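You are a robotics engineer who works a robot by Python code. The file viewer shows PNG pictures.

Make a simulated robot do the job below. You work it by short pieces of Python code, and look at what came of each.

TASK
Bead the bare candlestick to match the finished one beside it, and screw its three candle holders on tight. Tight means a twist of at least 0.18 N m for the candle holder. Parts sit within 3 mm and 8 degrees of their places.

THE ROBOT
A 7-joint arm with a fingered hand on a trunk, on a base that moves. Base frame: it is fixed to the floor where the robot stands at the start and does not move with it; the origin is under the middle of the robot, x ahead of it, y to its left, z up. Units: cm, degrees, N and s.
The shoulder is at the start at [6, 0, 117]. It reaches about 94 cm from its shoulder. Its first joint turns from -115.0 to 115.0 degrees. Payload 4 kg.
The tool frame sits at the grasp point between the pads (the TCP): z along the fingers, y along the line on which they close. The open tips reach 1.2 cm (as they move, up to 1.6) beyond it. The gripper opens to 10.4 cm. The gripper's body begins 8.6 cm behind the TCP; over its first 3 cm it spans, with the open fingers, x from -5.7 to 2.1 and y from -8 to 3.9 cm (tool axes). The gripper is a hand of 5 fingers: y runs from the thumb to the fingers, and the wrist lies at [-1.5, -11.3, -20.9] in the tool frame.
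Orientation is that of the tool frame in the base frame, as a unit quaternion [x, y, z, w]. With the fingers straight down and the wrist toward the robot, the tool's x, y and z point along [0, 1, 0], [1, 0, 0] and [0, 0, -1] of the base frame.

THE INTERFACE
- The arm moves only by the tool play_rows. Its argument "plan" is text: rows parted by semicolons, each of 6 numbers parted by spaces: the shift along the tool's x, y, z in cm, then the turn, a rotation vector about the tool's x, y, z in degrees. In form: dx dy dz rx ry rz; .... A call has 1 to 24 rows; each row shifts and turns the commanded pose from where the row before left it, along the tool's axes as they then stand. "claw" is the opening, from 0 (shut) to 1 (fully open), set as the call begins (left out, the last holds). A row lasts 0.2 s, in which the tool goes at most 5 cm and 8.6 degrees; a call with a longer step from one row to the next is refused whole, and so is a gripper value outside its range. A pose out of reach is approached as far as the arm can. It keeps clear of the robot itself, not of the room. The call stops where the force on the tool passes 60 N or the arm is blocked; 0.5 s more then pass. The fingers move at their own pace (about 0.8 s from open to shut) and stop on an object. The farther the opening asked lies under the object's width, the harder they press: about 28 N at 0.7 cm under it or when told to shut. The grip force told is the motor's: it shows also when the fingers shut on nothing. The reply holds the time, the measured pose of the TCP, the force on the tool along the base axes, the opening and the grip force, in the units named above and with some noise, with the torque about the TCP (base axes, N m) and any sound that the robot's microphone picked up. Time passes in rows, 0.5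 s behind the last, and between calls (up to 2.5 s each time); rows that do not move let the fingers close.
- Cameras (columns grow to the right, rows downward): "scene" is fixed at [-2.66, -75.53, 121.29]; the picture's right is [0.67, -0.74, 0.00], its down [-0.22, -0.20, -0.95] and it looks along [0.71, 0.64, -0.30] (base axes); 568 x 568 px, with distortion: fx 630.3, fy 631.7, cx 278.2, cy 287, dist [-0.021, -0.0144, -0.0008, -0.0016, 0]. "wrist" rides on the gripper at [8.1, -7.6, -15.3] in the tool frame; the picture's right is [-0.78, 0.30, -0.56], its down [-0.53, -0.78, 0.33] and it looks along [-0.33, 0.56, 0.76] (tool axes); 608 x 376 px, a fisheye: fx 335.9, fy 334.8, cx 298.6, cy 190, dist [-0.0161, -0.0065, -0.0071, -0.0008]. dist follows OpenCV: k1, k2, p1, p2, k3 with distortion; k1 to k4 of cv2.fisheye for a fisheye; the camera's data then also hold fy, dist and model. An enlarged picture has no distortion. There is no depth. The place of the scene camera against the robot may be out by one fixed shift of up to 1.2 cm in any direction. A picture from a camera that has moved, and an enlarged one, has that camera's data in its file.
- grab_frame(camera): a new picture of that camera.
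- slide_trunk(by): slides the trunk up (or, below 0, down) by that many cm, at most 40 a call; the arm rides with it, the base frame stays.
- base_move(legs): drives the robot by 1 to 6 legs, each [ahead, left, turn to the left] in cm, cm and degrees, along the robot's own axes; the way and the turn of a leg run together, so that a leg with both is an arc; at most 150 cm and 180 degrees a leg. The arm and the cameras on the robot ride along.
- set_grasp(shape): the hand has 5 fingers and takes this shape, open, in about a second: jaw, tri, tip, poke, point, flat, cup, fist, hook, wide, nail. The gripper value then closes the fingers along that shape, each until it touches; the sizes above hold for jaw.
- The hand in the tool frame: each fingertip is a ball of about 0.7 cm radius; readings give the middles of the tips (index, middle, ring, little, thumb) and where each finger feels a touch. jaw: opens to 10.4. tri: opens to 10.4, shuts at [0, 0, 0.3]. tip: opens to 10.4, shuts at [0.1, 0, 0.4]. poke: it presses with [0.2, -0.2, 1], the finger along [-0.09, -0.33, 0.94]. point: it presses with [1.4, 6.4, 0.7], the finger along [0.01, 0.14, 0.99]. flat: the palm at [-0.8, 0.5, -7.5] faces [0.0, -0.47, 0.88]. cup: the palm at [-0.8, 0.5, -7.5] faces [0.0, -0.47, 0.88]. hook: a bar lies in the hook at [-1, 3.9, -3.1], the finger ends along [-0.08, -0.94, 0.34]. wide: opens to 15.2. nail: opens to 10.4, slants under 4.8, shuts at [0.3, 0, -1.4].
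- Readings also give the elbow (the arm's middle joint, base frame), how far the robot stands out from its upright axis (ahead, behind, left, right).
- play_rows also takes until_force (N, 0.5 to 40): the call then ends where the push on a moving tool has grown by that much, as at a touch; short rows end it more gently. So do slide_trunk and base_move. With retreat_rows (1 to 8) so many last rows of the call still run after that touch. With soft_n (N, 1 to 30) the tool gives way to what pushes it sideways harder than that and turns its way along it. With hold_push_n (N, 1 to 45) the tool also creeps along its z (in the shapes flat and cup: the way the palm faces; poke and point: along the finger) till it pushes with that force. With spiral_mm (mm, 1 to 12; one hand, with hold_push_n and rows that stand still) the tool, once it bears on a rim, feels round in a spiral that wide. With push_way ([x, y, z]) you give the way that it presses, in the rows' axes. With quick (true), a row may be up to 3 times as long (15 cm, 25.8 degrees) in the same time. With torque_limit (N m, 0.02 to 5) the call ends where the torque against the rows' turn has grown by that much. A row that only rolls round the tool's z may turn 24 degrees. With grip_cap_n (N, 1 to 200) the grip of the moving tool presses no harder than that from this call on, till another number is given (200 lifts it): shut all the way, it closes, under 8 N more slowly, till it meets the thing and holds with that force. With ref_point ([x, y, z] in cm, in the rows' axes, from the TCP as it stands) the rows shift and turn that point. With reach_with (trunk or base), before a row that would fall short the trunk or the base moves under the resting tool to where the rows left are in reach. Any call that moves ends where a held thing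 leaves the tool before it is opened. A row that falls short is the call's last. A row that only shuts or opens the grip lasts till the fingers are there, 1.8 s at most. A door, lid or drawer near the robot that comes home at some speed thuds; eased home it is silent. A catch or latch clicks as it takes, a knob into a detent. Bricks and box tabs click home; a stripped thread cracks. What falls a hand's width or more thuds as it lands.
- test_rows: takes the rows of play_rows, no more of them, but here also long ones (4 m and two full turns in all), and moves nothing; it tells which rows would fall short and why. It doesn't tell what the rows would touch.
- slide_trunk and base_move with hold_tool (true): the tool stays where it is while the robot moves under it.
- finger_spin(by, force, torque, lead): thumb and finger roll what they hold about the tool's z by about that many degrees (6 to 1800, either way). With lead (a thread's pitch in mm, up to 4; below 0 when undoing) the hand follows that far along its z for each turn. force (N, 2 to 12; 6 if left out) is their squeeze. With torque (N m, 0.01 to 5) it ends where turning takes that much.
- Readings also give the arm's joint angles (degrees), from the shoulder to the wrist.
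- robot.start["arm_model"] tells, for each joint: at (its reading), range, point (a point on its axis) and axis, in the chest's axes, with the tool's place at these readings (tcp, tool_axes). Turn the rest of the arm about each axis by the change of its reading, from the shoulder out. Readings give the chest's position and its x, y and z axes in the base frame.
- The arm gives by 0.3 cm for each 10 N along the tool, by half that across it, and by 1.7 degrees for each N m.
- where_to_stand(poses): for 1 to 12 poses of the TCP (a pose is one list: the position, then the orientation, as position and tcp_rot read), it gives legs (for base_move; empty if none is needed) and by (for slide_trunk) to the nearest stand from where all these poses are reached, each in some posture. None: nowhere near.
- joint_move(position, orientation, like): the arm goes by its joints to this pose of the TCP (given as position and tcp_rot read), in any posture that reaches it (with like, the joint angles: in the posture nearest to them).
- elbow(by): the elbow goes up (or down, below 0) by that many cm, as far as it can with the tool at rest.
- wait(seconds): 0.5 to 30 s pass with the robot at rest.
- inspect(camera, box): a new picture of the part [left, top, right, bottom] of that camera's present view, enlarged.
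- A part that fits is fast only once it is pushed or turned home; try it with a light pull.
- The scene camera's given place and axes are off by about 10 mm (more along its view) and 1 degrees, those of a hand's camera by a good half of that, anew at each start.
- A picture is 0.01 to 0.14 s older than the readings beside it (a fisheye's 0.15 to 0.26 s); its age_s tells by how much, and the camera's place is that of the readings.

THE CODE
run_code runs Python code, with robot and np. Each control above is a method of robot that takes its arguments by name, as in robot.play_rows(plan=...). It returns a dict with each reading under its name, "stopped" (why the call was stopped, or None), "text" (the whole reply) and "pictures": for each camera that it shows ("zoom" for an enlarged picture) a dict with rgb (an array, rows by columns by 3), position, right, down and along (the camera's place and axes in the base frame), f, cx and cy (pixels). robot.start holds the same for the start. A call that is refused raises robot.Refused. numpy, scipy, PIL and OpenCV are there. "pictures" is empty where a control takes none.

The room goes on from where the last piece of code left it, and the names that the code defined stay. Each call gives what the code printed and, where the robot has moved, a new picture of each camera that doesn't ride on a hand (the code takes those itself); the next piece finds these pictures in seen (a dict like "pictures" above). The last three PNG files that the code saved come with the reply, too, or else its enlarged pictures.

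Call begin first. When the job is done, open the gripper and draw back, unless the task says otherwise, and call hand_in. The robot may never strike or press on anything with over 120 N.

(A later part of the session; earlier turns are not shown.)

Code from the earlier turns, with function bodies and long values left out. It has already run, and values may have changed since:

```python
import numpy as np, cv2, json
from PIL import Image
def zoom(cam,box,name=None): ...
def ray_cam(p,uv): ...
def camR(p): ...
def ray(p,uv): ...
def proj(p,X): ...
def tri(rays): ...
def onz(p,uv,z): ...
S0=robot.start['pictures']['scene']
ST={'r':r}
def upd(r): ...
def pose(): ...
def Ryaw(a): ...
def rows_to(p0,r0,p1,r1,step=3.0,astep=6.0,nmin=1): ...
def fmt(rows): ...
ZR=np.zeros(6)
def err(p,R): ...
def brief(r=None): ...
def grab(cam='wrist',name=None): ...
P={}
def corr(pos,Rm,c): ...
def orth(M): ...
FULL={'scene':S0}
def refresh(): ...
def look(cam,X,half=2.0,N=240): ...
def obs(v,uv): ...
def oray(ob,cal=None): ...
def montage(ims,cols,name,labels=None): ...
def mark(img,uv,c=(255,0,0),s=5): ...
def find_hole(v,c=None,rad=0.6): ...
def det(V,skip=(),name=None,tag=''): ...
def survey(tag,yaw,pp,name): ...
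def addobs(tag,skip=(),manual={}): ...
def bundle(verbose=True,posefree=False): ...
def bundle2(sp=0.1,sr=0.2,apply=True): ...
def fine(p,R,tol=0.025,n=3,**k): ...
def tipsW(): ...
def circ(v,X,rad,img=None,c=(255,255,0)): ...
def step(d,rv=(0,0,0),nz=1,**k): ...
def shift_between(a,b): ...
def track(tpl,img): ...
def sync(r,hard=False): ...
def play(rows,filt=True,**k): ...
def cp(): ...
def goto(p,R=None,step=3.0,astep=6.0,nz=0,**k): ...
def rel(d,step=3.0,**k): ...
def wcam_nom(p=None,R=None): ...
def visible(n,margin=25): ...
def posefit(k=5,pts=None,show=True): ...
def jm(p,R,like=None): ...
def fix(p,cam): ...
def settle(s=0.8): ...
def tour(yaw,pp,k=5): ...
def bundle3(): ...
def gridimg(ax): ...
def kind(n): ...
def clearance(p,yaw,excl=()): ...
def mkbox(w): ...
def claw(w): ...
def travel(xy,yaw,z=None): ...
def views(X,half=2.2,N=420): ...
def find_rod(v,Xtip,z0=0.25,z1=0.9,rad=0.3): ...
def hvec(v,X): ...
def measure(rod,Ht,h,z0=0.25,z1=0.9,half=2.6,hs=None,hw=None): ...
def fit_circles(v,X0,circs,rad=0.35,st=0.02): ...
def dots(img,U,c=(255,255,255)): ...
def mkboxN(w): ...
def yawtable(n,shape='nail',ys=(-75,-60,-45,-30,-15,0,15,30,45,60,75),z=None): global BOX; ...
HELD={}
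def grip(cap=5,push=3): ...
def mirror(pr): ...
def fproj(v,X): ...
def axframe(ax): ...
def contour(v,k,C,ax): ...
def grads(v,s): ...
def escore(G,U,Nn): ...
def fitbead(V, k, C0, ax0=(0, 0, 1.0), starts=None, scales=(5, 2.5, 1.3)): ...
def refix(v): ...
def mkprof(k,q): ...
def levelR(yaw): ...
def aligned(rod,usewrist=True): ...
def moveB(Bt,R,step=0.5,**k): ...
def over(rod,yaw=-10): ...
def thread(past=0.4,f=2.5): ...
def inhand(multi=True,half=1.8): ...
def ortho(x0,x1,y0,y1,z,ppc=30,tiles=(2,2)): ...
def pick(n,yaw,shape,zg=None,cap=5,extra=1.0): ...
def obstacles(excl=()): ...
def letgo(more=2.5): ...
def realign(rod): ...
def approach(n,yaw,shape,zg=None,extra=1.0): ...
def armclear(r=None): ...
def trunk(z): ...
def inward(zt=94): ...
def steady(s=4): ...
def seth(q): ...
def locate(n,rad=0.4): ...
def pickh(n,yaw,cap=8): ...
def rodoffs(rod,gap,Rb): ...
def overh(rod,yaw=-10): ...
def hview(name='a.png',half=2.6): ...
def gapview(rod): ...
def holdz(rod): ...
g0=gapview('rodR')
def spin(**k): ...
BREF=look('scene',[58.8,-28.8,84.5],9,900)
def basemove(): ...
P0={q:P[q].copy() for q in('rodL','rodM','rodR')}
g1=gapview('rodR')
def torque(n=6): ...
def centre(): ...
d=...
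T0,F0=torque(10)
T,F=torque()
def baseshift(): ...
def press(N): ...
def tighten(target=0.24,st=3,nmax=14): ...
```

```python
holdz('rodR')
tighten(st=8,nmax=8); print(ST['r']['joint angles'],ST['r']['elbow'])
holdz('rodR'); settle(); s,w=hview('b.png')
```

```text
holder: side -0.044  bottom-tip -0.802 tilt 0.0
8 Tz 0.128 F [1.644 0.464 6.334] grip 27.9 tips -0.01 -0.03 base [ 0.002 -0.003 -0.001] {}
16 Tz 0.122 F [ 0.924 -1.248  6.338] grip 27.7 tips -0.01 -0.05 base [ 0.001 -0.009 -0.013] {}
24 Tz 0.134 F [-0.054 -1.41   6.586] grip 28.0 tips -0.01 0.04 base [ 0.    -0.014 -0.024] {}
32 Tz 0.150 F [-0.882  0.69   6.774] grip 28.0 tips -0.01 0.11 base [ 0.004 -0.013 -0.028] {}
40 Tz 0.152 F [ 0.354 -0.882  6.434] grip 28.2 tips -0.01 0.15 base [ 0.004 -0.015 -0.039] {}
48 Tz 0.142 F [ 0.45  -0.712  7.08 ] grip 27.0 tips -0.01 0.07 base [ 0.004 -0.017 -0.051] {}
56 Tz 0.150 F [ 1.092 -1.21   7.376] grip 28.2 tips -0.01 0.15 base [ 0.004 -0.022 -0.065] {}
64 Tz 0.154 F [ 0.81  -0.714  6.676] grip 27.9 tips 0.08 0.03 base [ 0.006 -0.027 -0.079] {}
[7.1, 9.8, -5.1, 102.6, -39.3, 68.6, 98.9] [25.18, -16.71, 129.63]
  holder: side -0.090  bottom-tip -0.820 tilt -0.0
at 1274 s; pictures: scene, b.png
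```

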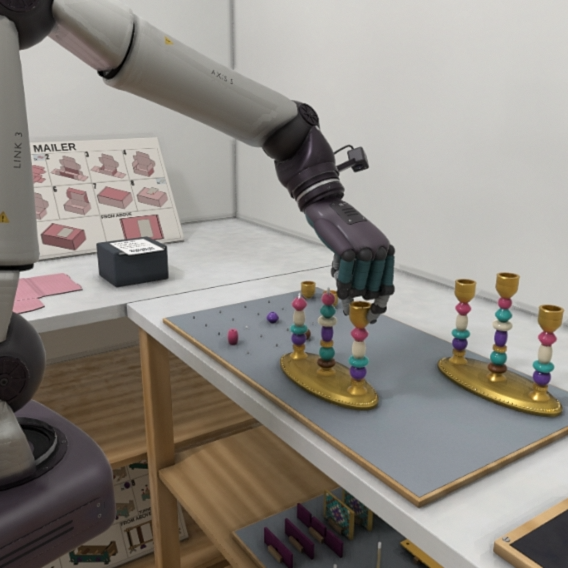

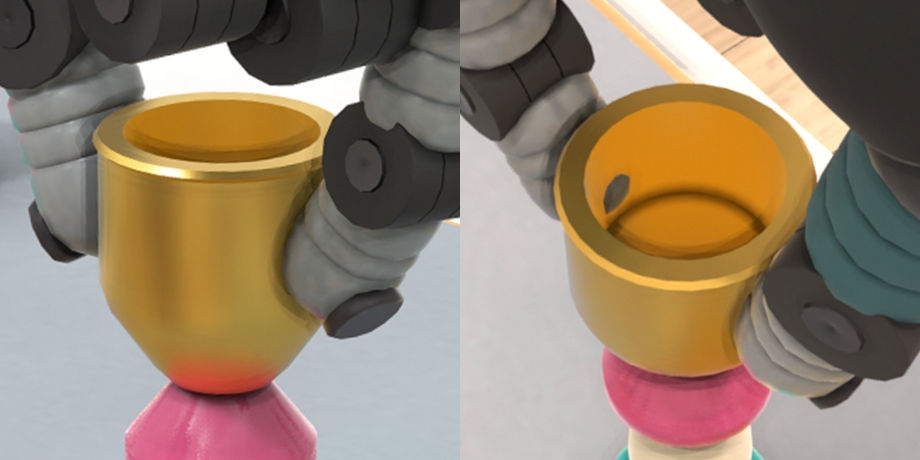

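```python
def rodupdate(rod):
    pass
def release():
    play([np.r_[0,0,0,0,0,-1.5]]*2,filt=False,ref_point=[0.03,-0.02,0]); rel([0,0,0.22],filt=False)
    play([ZR]*3,claw=0.0,grip_cap_n=6); play([ZR]*5,claw=claw(3.9)); settle()
def regrip(rod,yaw,zg):
    global T0,F0
    p,R=cp(); C=HELD['C']
    rel([0,0,4],step=1,filt=False); goto([*C[:2],zg+4],Ryaw(0),filt=False); jm([*C[:2],zg+4],Ryaw(0))
    goto([*C[:2],zg+2.2],step=0.8,filt=False); settle()
    p,R=cp(); HELD['Ct']=R.inv().apply(C-p); HELD['at']=R.inv().apply([0,0,1.]); C,ax,i1=inhand(True,2.4); HELD['C']=C; print('  holder at',C)
    T=C-Ryaw(yaw).apply([0.03,-0.05,0]); goto([*T[:2],zg+2.2],Ryaw(yaw),filt=False); settle()
    v=look('wrist',C+[0,0,1.45],2,320); uv,sc,U=fit_circles(v,C+[0,0,1.45],[(1.11,0),(1.40,0)],0.4); X=onz(v,uv,C[2]+1.45); print('  wrist check',X-C,sc)
    T=0.5*(X+C)-Ryaw(yaw).apply([0.03,-0.05,0])
    r=goto([*T[:2],zg],step=0.4,until_force=3,filt=False)
    if r['stopped']: raise RuntimeError('contact')
    settle(); T0,F0=torque(10); print('  zero',T0,F0,ST['r']['joint angles'])
    play([ZR]*5,claw=0.0,grip_cap_n=6); play([ZR]*8,claw=0.0,grip_cap_n=28); T,F=torque(3); print('  gripped',T-T0,F-F0,ST['r']['finger_force'])
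    if np.linalg.norm((F-F0)[:2])>1: rel(np.r_[0.03*(F-F0)[:2],0],filt=False)
release(); brief(); p,R=cp(); HELD['C']=np.r_[p[:2],P['rodR'][2]-0.82+1.45]
ZH=P['rodR'][2]-0.82+2.9-0.6; print(ZH,p)
regrip('rodR',60,ZH); press(9)
tighten(st=10,nmax=15); print(ST['r']['joint angles'])
holdz('rodR'); settle(); s,w=hview('b.png')
```

```text
{'clock': 1279.1, 'position': [56.94, -35.12, 95.1], 'tcp_rot': [1.0, -0.027, -0.004, 0.002], 'force': [-0.9, -0.1, 0.0], 'mean force': [-0.13, -0.07, 0.28], 'wrist_torque': [0.02, 0.03, -0.01], 'width': 3.81, 'finger_force': 0.1} tips [-0.03, 2.76, 0.34] [0.04, -2.78, 0.31] {}
95.35889228788199 [ 57.03  -35.193  95.041]
  in hand centre [ 0.086 -0.072  2.952] axis(tool) deg [0.014 0.113] world tilt [0.113 0.014] score 3.43
  holder at [ 56.958 -35.107  94.607]
  wrist check [-0.079  0.024  1.45 ] 11.150635008757748
  zero [-0.005  0.006 -0.005] [ 0.055  0.066 -0.082] [23.9, 20.8, -23.1, 90.1, 43.5, 85.3, -115.9]
  gripped [ 0.002 -0.006  0.055] [-0.722 -0.593 -0.185] 28.0
  push [-1.115 -2.001  9.567] 28.0 [[-0.05, 1.24, 0.45], None, None, None, [-0.02, -1.38, 0.37]]
10 Tz 0.189 F [-1.597 -0.936  9.752] grip 28.0 tips -0.06 -0.1 base [ 0.002  0.001 -0.004] {}
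20 Tz 0.147 F [ 0.171 -0.88   7.548] grip 28.1 tips -0.06 0.16 base [ 0.002 -0.002 -0.01 ] {}
30 Tz 0.143 F [-0.147 -0.9    7.398] grip 28.4 tips -0.06 0.14 base [ 0.003 -0.004 -0.016] {}
40 Tz 0.185 F [-0.459  0.356  7.93 ] grip 27.9 tips -0.06 0.0 base [ 0.01  -0.001 -0.013] {}
50 Tz 0.287 F [-1.165  2.118  6.976] grip 28.2 tips 0.41 1.65 base [ 4.179 -3.022 -1.067] {}
[14.9, 5.7, -26.6, 108.4, 42.3, 49.4, -74.8]
  holder: side -0.208  bottom-tip -0.944 tilt -0.6
at 1335 s; pictures: scene, b.png
```

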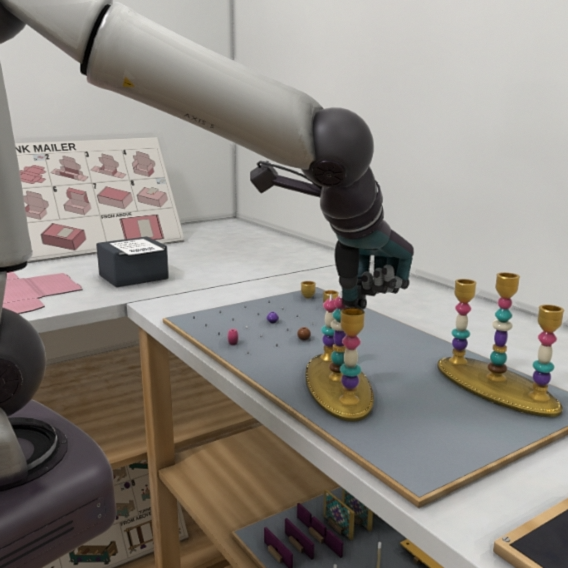

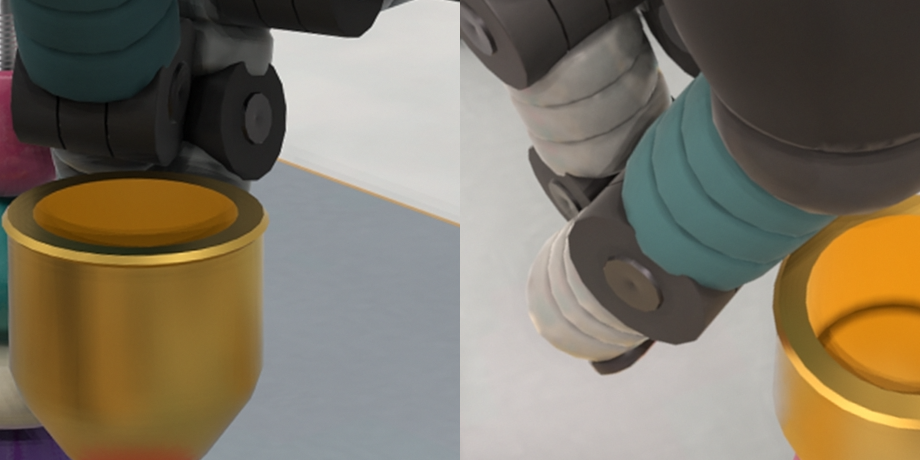

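```python
T,F=torque(4); print(T-T0,F-F0); print(ST['r']['text'])
refresh(); Image.fromarray(cv2.resize(FULL['wrist']['rgb'],None,fx=2,fy=2,interpolation=cv2.INTER_CUBIC)).save('a.png')
zoom('scene',[260,250,440,430],'b.png')
```

```text
[-0.008  0.009  0.023] [-0.015 -0.091  0.062]
clock: 1337.2
position: [56.88, -35.0, 94.65]
tcp_rot: [0.643, 0.766, 0.0, -0.002]
force: [0.0, 0.3, 0.3]
mean force: [-0.33, -0.35, 0.07]
wrist_torque: [-0.02, 0.04, 0.03]
width: 0.0
finger_force: 27.9
shape: tip
fingertips: [[0.3, -0.62, 0.09], [-0.81, -0.22, -5.94], [-2.49, -0.45, -6.64], [-3.75, -0.5, -7.05], [1.38, 0.55, -0.19]]
joint angles: [15.0, 5.7, -26.8, 108.7, 42.2, 49.2, -74.7]
elbow: [22.43, -16.68, 129.74]
trunk travel left (down, up): [-53.0, 46.0]
robot x, y, heading: [13.05, -16.03, 0.3]
stands out: [48.3, 27.6, 27.6, 28.4]
chest position: [13.37, -15.92, 95.01]
chest axes: [[1.0, 0.0007, -0.0007], [-0.0007, 1.0, -0.0001], [0.0007, 0.0001, 1.0]]
at 1337 s; pictures: scene, a.png, b.png
```

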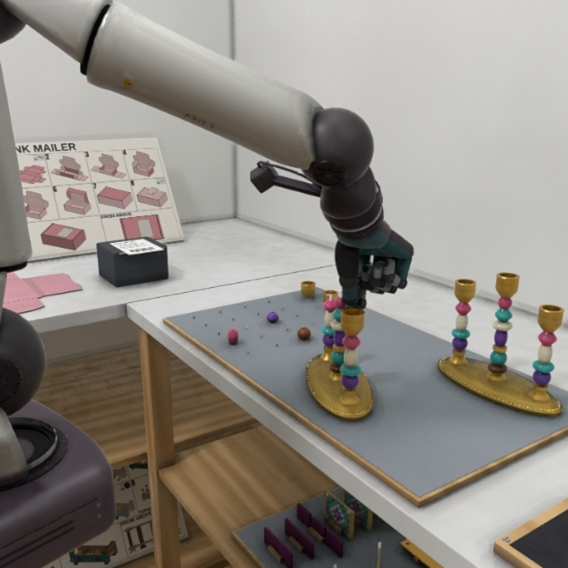

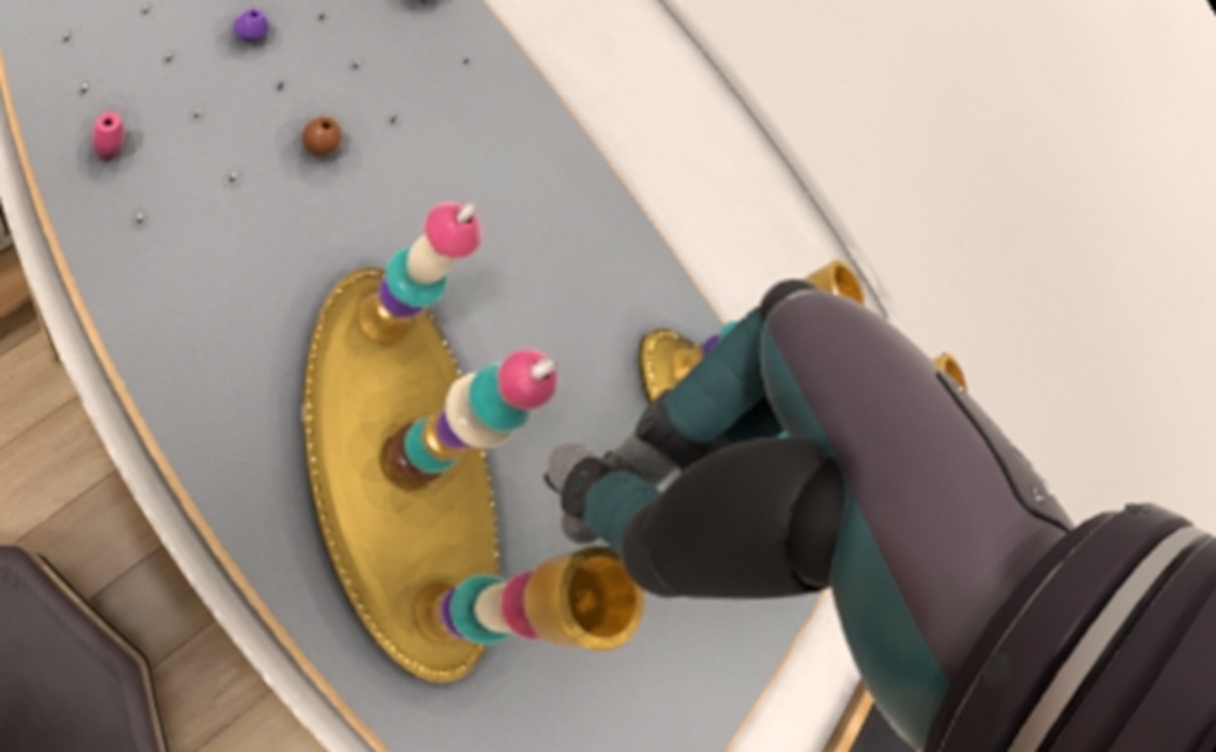

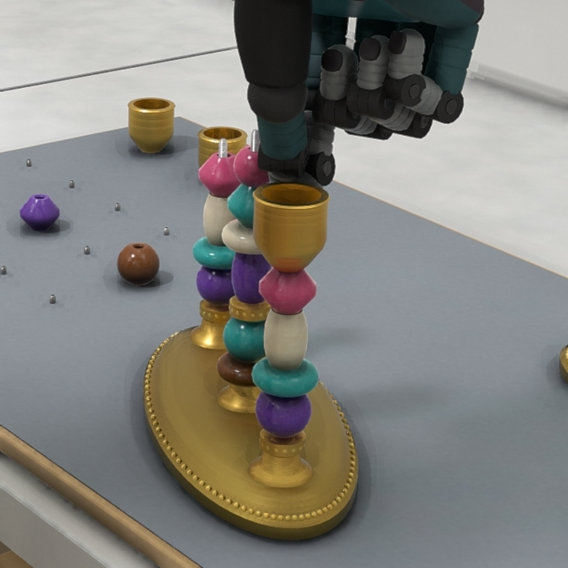

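```python
r=rel([0,0,9],step=0.7,until_force=3,filt=False); play([ZR]*4,claw=claw(1.0),grip_cap_n=5); play([ZR]*5,claw=claw(3.9)); brief()
jm([56,-32,104],Ryaw(-15)); settle(); brief()
Sx=fix(S0,'scene')
zs=zoom('scene',[305,280,385,360],'a.png'); zs=fix(zs,'scene')
Image.fromarray(cv2.resize(FULL['wrist']['rgb'],None,fx=2,fy=2,interpolation=cv2.INTER_CUBIC)).save('b.png')
```

```text
STOP/RESYNC: stopped in row 1: the held thing left the tool; the commanded pose is now the measured one 9.12
STOP/RESYNC: None 0.81
{'clock': 1342.8, 'position': [57.52, -34.33, 95.36], 'tcp_rot': [0.644, 0.765, -0.006, -0.002], 'force': [6.5, 6.1, 5.0], 'mean force': [7.06, 5.75, 3.99], 'wrist_torque': [-0.09, 0.25, -0.15], 'width': 3.5, 'finger_force': 0.1} tips [-0.03, 2.57, 0.38] [0.01, -2.61, 0.32] {'touch': [None, None, None, None, [-0.28, -3.79, -1.01]]}
{'clock': 1346.2, 'position': [56.0, -32.02, 104.08], 'tcp_rot': [0.794, 0.608, -0.001, -0.002], 'force': [0.8, 0.9, 1.1], 'mean force': [0.1, 0.09, 0.11], 'wrist_torque': [-0.02, 0.0, -0.04], 'width': 3.89, 'finger_force': 0.0} tips [-0.03, 2.57, 0.38] [-0.04, -2.68, 0.33] {}
at 1346 s; pictures: scene, a.png, b.png
```

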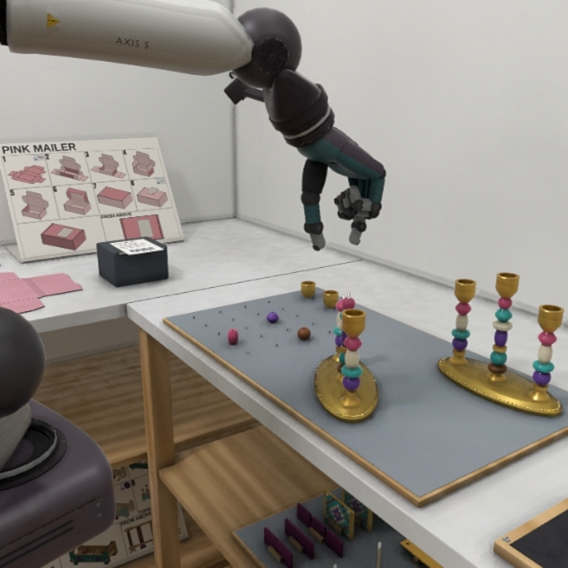

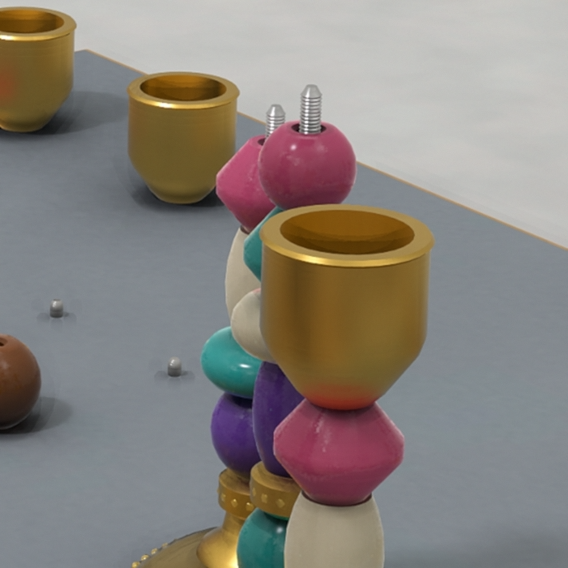

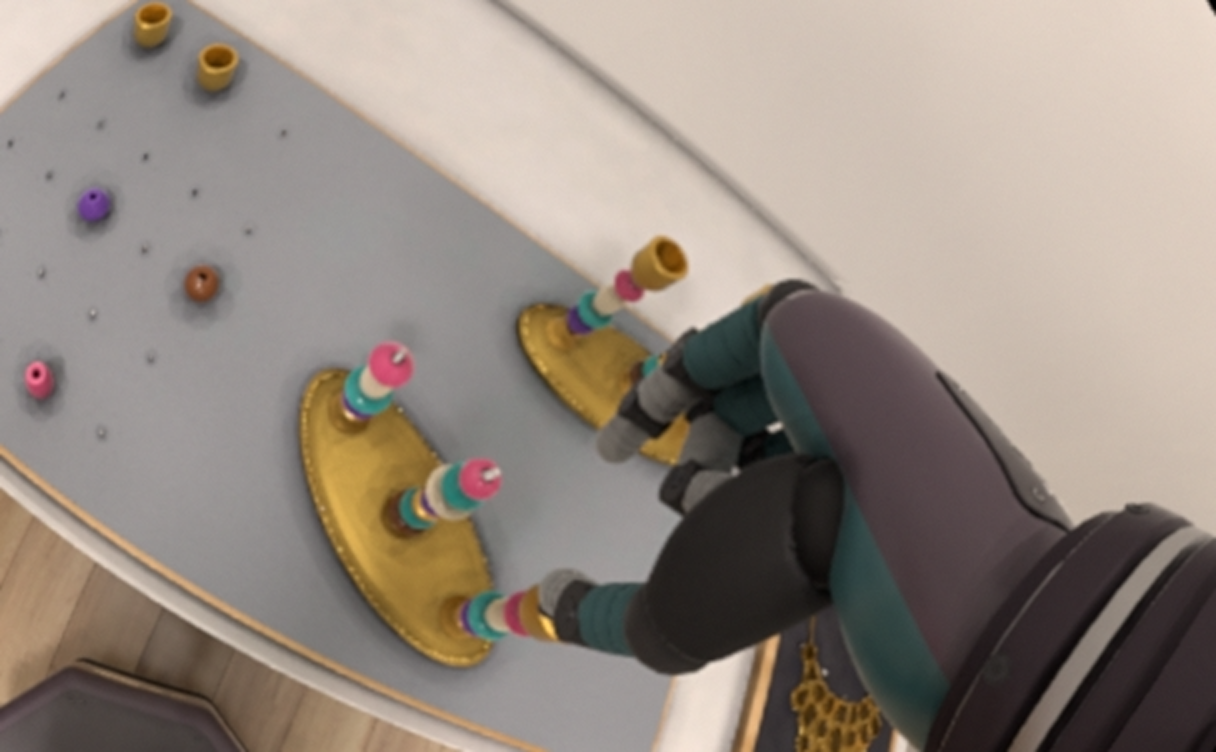

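```python
_play=play
def play(rows,filt=True,allow=False,**k):
    r=_play(rows,filt,**k)
    if r['stopped'] and not allow: raise RuntimeError('stopped: '+str(r['stopped']))
    return r
W=fix(FULL['wrist'],'wrist')
Q={}
for q,s_,w_ in[('rodL',(275,107),(200.5,176)),('rodM',(311.5,88),(247,236.5))]:
    X,e=tri([ray(zs,s_),ray(W,w_)]); print(q,X,e); Q[q]=X
d=Q['rodM']-Q['rodL']; print('spacing',np.linalg.norm(d[:2]),'angle',np.degrees(np.arctan2(-d[1],-d[0])),'orig',np.degrees(np.arctan2(*(P0['rodL']-P0['rodM'])[[1,0]])))
Q['rodR']=Q['rodM']+d*[1,1,-1]; print(Q['rodR'],'centre moved',Q['rodM']-P0['rodM'])
ims=[]
for q in('rodL','rodM'):
    for v in views(Q[q],1.2,240): ims.append(mark(v['rgb'],proj(v,Q[q]),(255,0,0),3))
montage(ims,4,'a.png')
```

```text
rodL [ 63.9   -27.506  93.828] [0.020546736406480536, 0.02054673640645971]
rodM [ 58.926 -31.831  96.335] [0.03947013513896246, 0.03947013513896273]
spacing 6.591715052075749 angle 41.004269754119704 orig 75.35373667341766
[ 53.951 -36.156  93.828] centre moved [ 0.179 -3.074 -0.062]
at 1346 s; pictures: a.png
```

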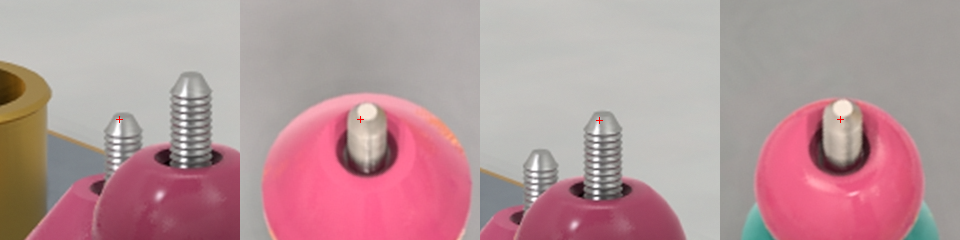

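```python
goto([64,-38,104],Ryaw(10),filt=False); settle()
o=ortho(46,72,-44,-18,83.0,30,(2,2))
def o2p(X): return ((-18-X[1])*30,(72-X[0])*30)
u=(Q['rodL']-Q['rodM'])[:2];u/=np.linalg.norm(u);v_=np.array([-u[1],u[0]])
for a,b in[(9.5,4.4)]:
    o=dots(o,[o2p(Q['rodM'][:2]+a*np.cos(t)*u+b*np.sin(t)*v_) for t in np.linspace(0,6.283,400)],(255,0,0))
Image.fromarray(o).save('a.png')
s=look('scene',np.r_[Q['rodR'][:2]-2*u,83.8],3.5,500); 
im=s['rgb']
for z,c in[(83.0,(255,0,0)),(83.6,(0,0,255))]:
    im=dots(im,proj(s,[np.r_[Q['rodM'][:2]+9.5*np.cos(t)*u+4.4*np.sin(t)*v_,z] for t in np.linspace(0,6.283,1500)]),c)
Image.fromarray(im).save('b.png')
```

```text
at 1349 s; pictures: scene, a.png, b.png
```

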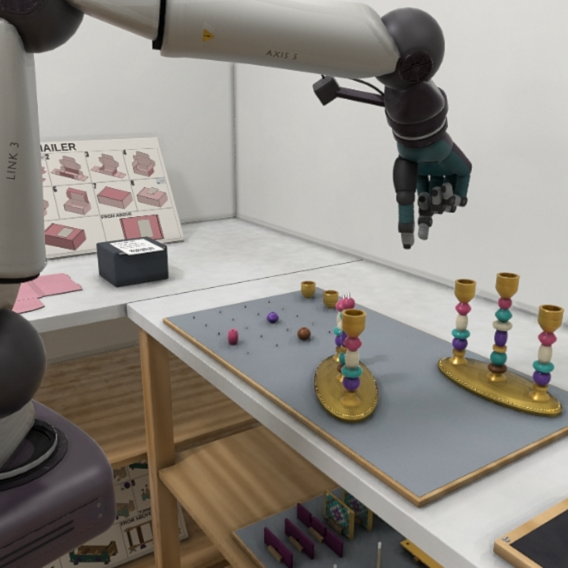

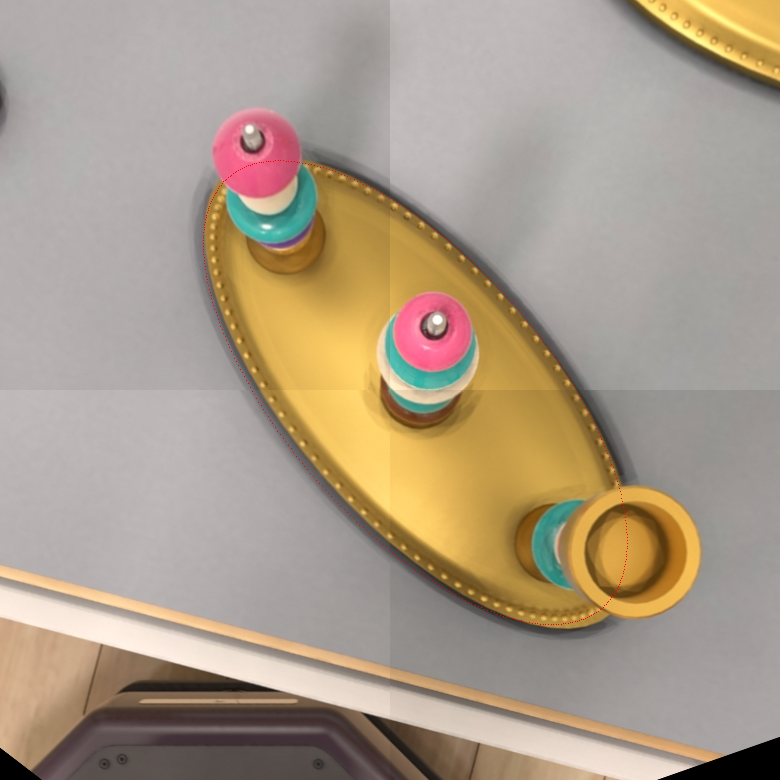

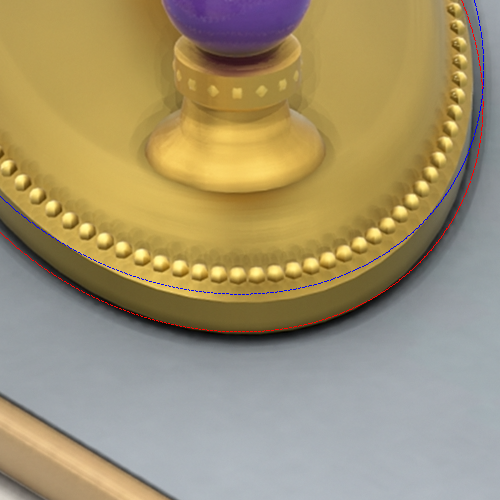

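```python
goto([56,-36,108],Ryaw(-45),filt=False); r=upd(robot.set_grasp(shape='point')); settle(); print(r['fingertips'],r['width'])
def gridimg(ax,off=0):
    p,R=cp(); c=np.array([0,0,-5.]); c[1-ax]=off; v=look('scene',p+R.apply(c),9,620); img=np.ascontiguousarray(v['rgb'])
    for a in range(-8,9,1):
        for z in range(-13,3,1):
            X=np.zeros(3);X[ax]=a;X[2]=z;X[1-ax]=off
            u=proj(v,p+R.apply(X))[0]; big=(a%5==0 or z%5==0)
            cv2.circle(img,(int(u[0]),int(u[1])),1+big,(255,0,0) if big else (0,120,255),-1)
    return img
i1=gridimg(1,1.4); goto([56,-36,108],Ryaw(35),filt=False); settle(); i2=gridimg(0,6.4); print(ST['r']['fingertips'],ST['r']['joint angles'])
montage([i1,i2],2,'a.png')
```

```text
[[1.39, 6.48, -0.07], [-0.99, -0.71, -5.5], [-2.52, -0.95, -5.92], [-3.83, -1.1, -6.23], [1.94, 3.27, -2.65]] 0.01
[[1.36, 6.18, 0.01], [-0.98, -0.61, -5.69], [-2.57, -0.97, -6.3], [-3.73, -0.99, -6.76], [1.82, 3.15, -2.68]] [42.8, 7.7, -2.1, 83.6, 37.1, 82.6, -82.7]
at 1359 s; pictures: scene, a.png
```

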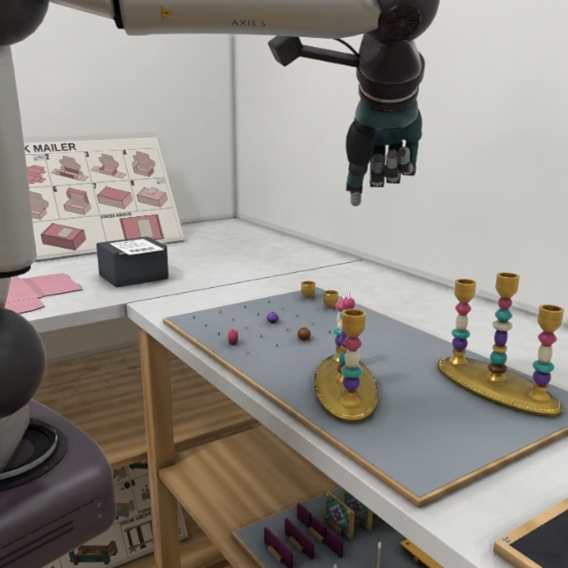

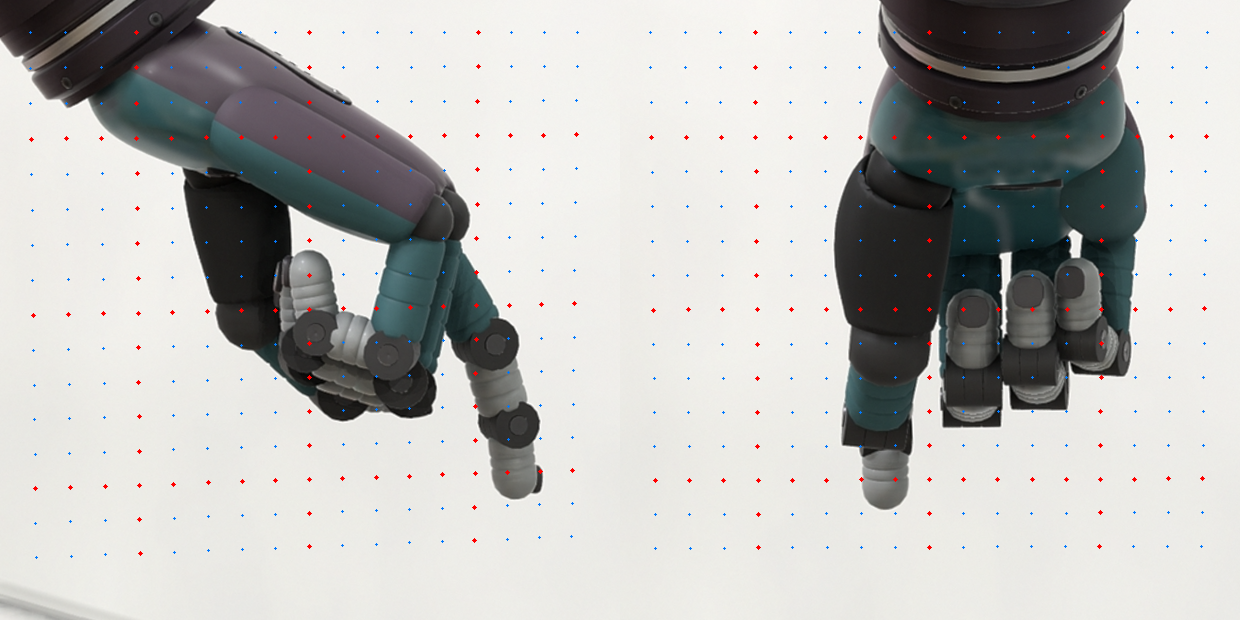

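```python
FT=np.array([1.35,6.2,0.15])
def fgo(xy,z,yaw,**k):
    R=Ryaw(yaw); return goto(np.r_[xy,z]-R.apply(FT),R,filt=False,**k)
c=Q['rodM'][:2]; tip=c-9.5*u; d=np.array([np.cos(np.radians(36)),np.sin(np.radians(36))]); st=tip-1.8*u+0.1*v_
fgo(st,104,36); p,R=cp(); jm(p,R); print(ST['r']['joint angles'])
fgo(st,88,36,step=2,until_force=3); fgo(st,83.82,36,step=0.5,until_force=3); settle(); brief(); print(ST['r']['joint angles'],ST['r']['elbow'])
Image.fromarray(cv2.resize(FULL['wrist']['rgb'],None,fx=1.5,fy=1.5,interpolation=cv2.INTER_CUBIC)).save('a.png')
```

```text
[54.0, 9.3, -9.9, 88.0, 37.8, 89.9, -102.3]
{'clock': 1371.9, 'position': [45.98, -43.88, 84.08], 'tcp_rot': [0.455, 0.891, -0.003, 0.001], 'force': [-0.3, -0.1, 0.0], 'mean force': [0.25, -0.13, 0.12], 'wrist_torque': [0.01, -0.01, -0.02], 'width': 9.6, 'finger_force': 0.1} tips [1.36, 6.18, 0.01] [1.82, 3.15, -2.68] {}
[55.5, 22.6, -8.5, 107.3, 44.5, 65.3, -124.3] [26.79, -27.0, 127.31]
at 1372 s; pictures: scene, a.png
```

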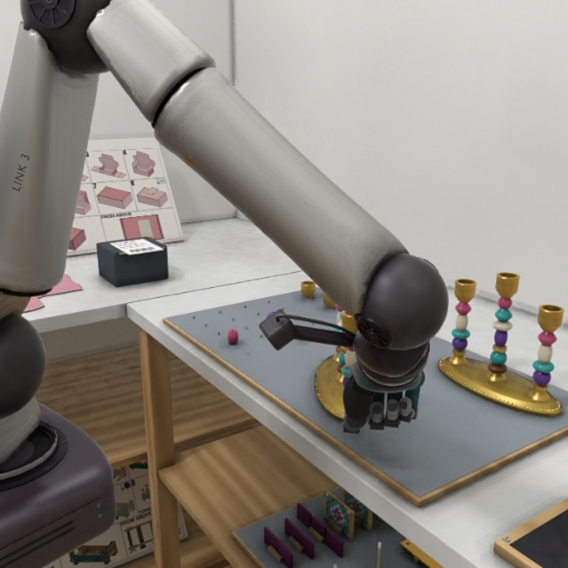

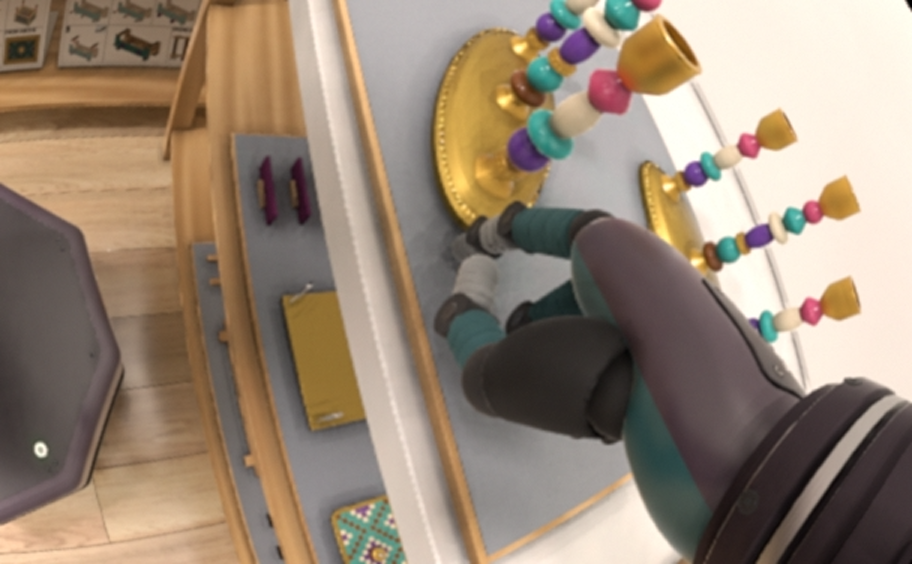

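```python
ims=[]
for i in range(8):
    rel(np.r_[0.5*d,0],step=0.17,filt=False,until_force=9); r=upd(robot.wait(seconds=0.6)); print(i,r['mean force'],r['fingertips'][0],r.get('touch'))
    if np.linalg.norm(r['mean force'])>10: break
settle()
Image.fromarray(cv2.resize(FULL['wrist']['rgb'],None,fx=1.5,fy=1.5,interpolation=cv2.INTER_CUBIC)).save('a.png')
```

```text
0 [-0.36, 0.24, 0.01] [1.36, 6.18, 0.01] None
1 [0.31, -0.2, 0.5] [1.36, 6.18, 0.01] None
2 [-3.3, -2.1, 2.4] [1.4, 6.08, 0.13] [[1.42, 6.63, 0.46], None, None, None, None]
3 [-11.17, -6.83, 3.3] [1.31, 5.75, 0.16] [[1.31, 6.4, 0.45], None, None, None, None]
at 1379 s; pictures: scene, a.png
```

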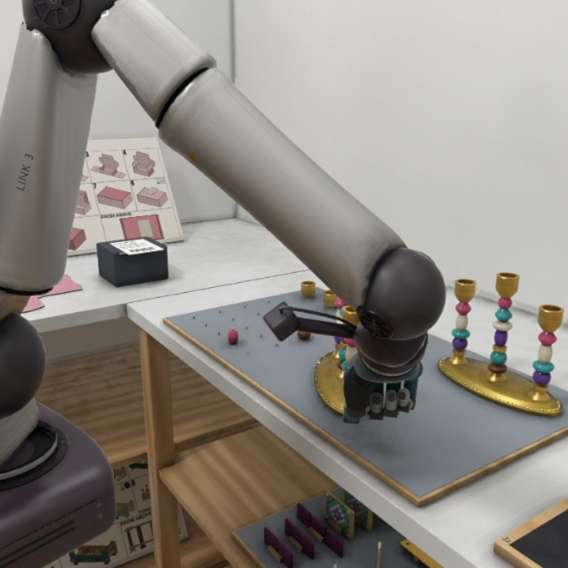

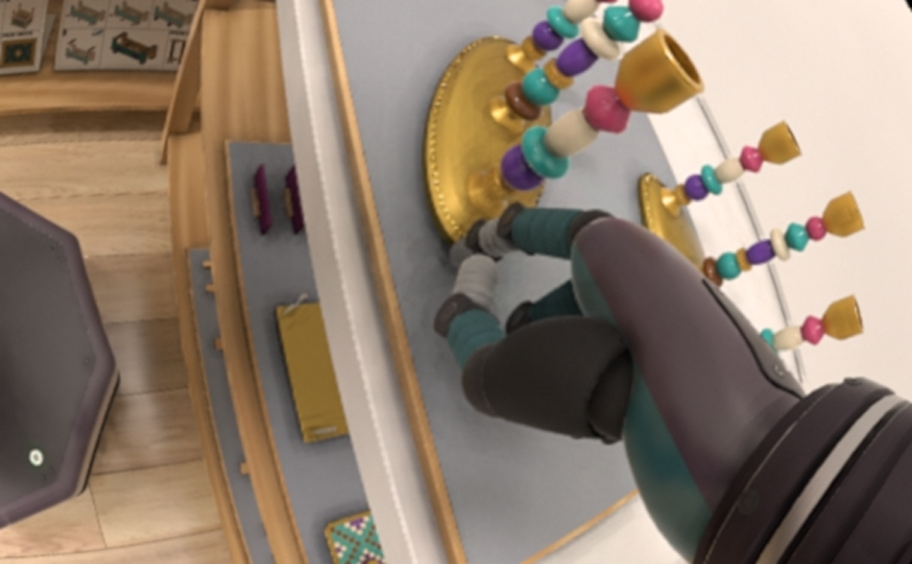

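```python
for i in range(10):
    rel(np.r_[0.3*d,0],step=0.1,filt=False,until_force=9); r=upd(robot.wait(seconds=0.6)); print(i,r['mean force'],r['fingertips'][0],r.get('touch'),r['position'])
    if np.linalg.norm(r['mean force'])>21 or r['fingertips'][0][1]<5.0: break
settle()
Image.fromarray(cv2.resize(FULL['wrist']['rgb'],None,fx=1.5,fy=1.5,interpolation=cv2.INTER_CUBIC)).save('a.png')
```

```text
0 [-0.47, -0.98, -0.05] [1.38, 6.18, 0.04] [[1.32, 6.87, 0.38], None, None, None, None] [48.11, -42.61, 84.11]
1 [-4.44, -3.78, 2.09] [1.39, 5.97, 0.15] [[1.34, 6.61, 0.35], None, None, None, None] [48.22, -42.6, 84.02]
2 [-7.93, -6.96, 2.47] [1.4, 6.0, 0.08] [[1.18, 6.62, 0.51], None, None, None, None] [48.18, -42.45, 84.13]
3 [-0.77, -1.07, 0.96] [1.47, 7.4, -0.61] [[1.37, 8.06, -0.2], None, None, None, None] [48.92, -41.8, 84.25]
4 [-2.78, -1.63, 5.81] [1.39, 5.99, 0.26] [[1.2, 6.6, 0.59], None, None, None, None] [48.92, -41.85, 84.24]
5 [-7.68, -4.1, 5.34] [1.49, 5.99, -0.05] [[1.36, 6.59, 0.6], None, None, None, None] [49.13, -41.91, 84.27]
6 [-4.99, -5.28, 6.22] [1.37, 6.36, -0.23] [[1.5, 7.01, 0.37], None, None, None, None] [49.5, -41.67, 84.46]
7 [-7.29, -6.77, 11.15] [1.43, 6.22, 0.07] [[1.52, 6.71, 0.49], None, None, None, None] [49.63, -41.49, 84.46]
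8 [-9.7, -8.73, 11.43] [1.39, 6.16, 0.12] [[1.5, 6.68, 0.51], None, None, None, None] [49.86, -41.37, 84.53]
STOP/RESYNC: None 0.64
9 [-13.24, -10.74, 13.3] [1.33, 6.0, 0.07] [[1.41, 6.58, 0.64], None, None, None, None] [49.92, -41.25, 84.49]
at 1400 s; pictures: scene, a.png
```

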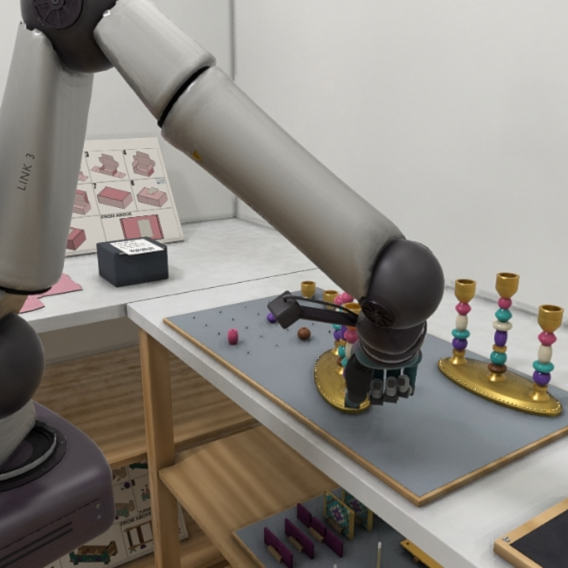

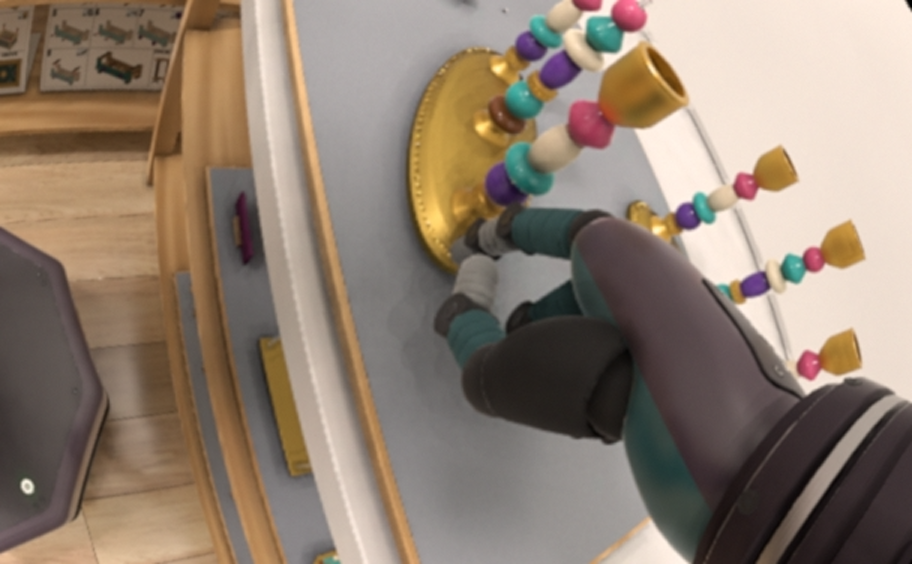

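```python
r=rel(np.r_[-1.0*d,0.5],step=0.25,filt=False,allow=True); brief()
r=rel(np.r_[-2.5*d,1.0],step=0.4,filt=False,allow=True); r=upd(robot.wait(seconds=0.6)); brief(); print(cp()[0])
assert np.linalg.norm(r['mean force'])<1.5
goto([*cp()[0][:2],104],step=1.5,filt=False); goto([60,-38,104],Ryaw(0),filt=False); jm([60,-38,104],Ryaw(0)); upd(robot.set_grasp(shape='tri')); play([ZR]*5,claw=claw(3.9)); settle(); print(ST['r']['fingertips'])
zs=fix(zoom('scene',[305,280,385,360],'a.png'),'scene')
Image.fromarray(cv2.resize(FULL['wrist']['rgb'],None,fx=2,fy=2,interpolation=cv2.INTER_CUBIC)).save('b.png')
```

```text
STOP/RESYNC: None 0.67
{'clock': 1402.4, 'position': [49.47, -41.52, 84.52], 'tcp_rot': [0.454, 0.891, 0.001, -0.002], 'force': [-0.4, 0.0, 0.2], 'wrist_torque': [0.02, 0.0, 0.01], 'width': 9.59, 'finger_force': 0.1} tips [1.31, 5.92, 0.11] [1.82, 3.15, -2.68] {}
{'clock': 1404.9, 'position': [47.5, -42.9, 85.51], 'tcp_rot': [0.454, 0.891, -0.001, -0.002], 'force': [-0.9, 0.1, 1.0], 'mean force': [-0.17, -0.2, 0.07], 'wrist_torque': [0.0, 0.02, -0.01], 'width': 0.0, 'finger_force': 0.0} tips [1.27, 6.12, -0.01] [1.82, 3.15, -2.68] {}
[ 47.447 -42.989  85.52 ]
[[0.94, 2.59, 0.51], [-0.89, 2.77, 0.45], [-2.57, -0.69, -5.49], [-3.73, -0.76, -6.19], [0.02, -2.73, 0.33]]
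at 1414 s; pictures: scene, a.png, b.png
```

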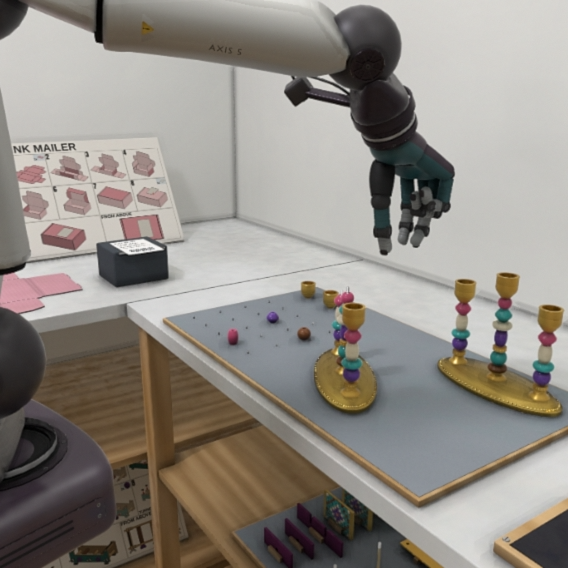

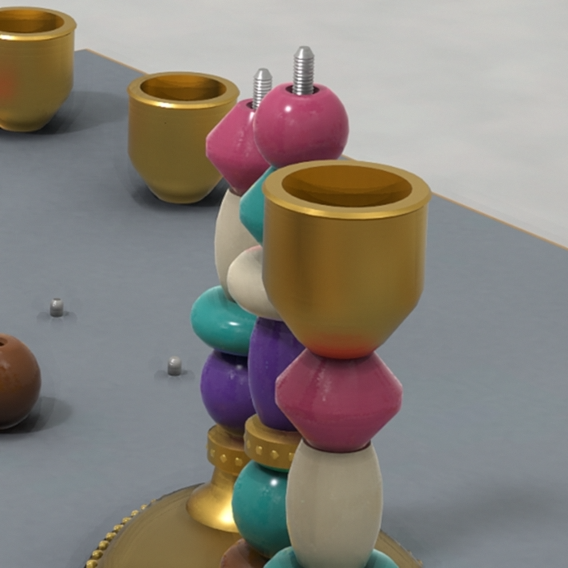

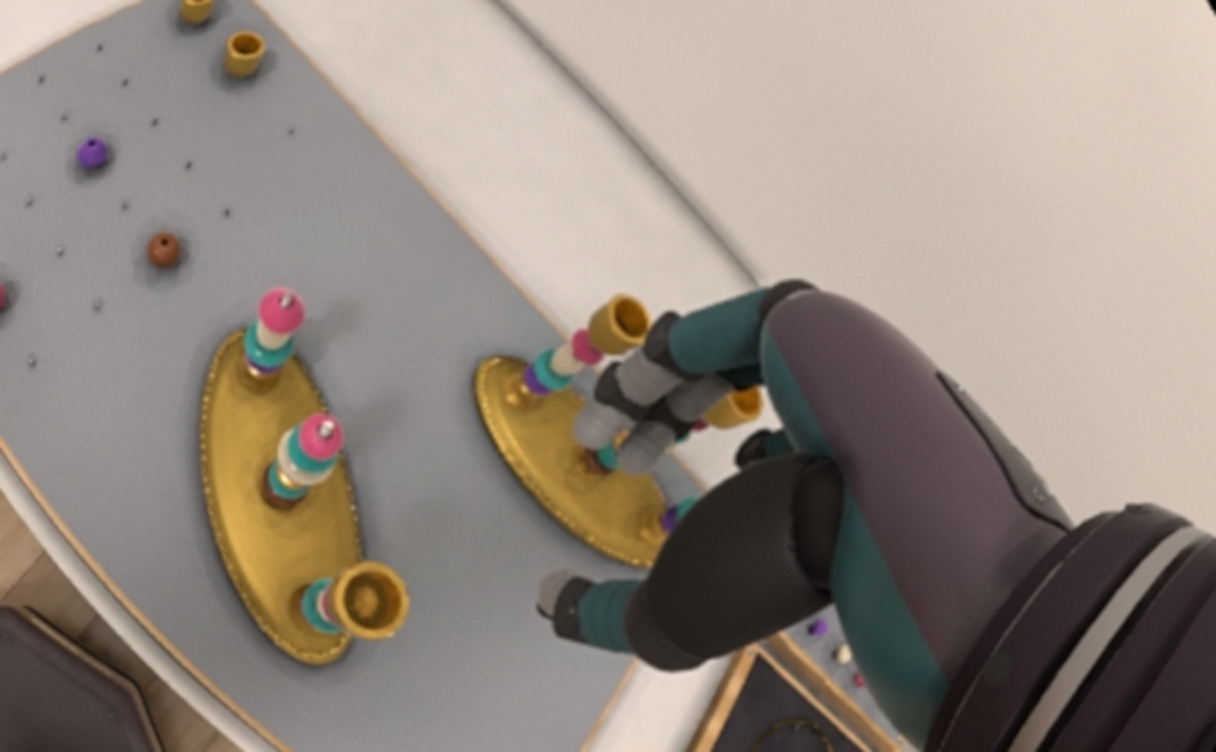

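```python
W=fix(FULL['wrist'],'wrist')
for q,s_,w_ in[('rodL',(262.5,70.5),(143.5,149)),('rodM',(303.5,48.5),(163.5,214))]:
    X,e=tri([ray(zs,s_),ray(W,w_)]); Q[q]=onz(zs,s_,P0[q][2])*0+X
def refine_rods():
    ims=[]
    for q in('rodL','rodM'):
        X=np.r_[Q[q][:2],P0[q][2]]; V=views(X,1.0,240)
        uv,sc,U=fit_circles(V[1],X,[(0.085,0),(0.19,-0.18)],0.25,0.01); X=onz(V[1],uv,X[2])
        dr,s2=find_rod(V[0],X,0.2,0.55,0.15); print(q,X,'score %.1f scene side %.3f (%d)'%(sc,dr,s2)); Q[q]=X+hvec(V[0],X)*dr*0.5
        ims+=[mark(V[0]['rgb'],proj(V[0],Q[q]),(255,0,0),3),dots(V[1]['rgb'],U,(255,0,0))]
    d_=Q['rodM']-Q['rodL']; print('spacing',np.linalg.norm(d_[:2]),'angle',np.degrees(np.arctan2(-d_[1],-d_[0])),'centre moved',Q['rodM']-P0['rodM'])
    Q['rodR']=np.r_[Q['rodM'][:2]+d_[:2]/np.linalg.norm(d_[:2])*6.6,P0['rodR'][2]]
    for q in Q: P[q]=Q[q].copy()
    return ims
ims=refine_rods()
C,ax,sc,im=fitbead(views(P['rodR']+[0,0,0.63],2.4,360),'hold',P['rodR']+[0,0,0.62]); print('holder R',C,C-P['rodR'],np.degrees(ax[:2]),sc); HR=C
montage(ims+[cv2.resize(i,(240,240)) for i in im],6,'a.png')
```

```text
rodL [ 65.637 -26.029  93.871] score 10.7 scene side -0.065 (101)
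rodM [ 60.765 -30.439  96.397] score 10.6 scene side -0.050 (120)
spacing 6.572370117723705 angle 42.21766851105704 centre moved [ 2.004 -1.662  0.   ]
holder R [ 55.866 -34.829  94.616] [0.003 0.025 0.737] [ 0.171 -0.082] 4.006721102017091
at 1414 s; pictures: a.png
```

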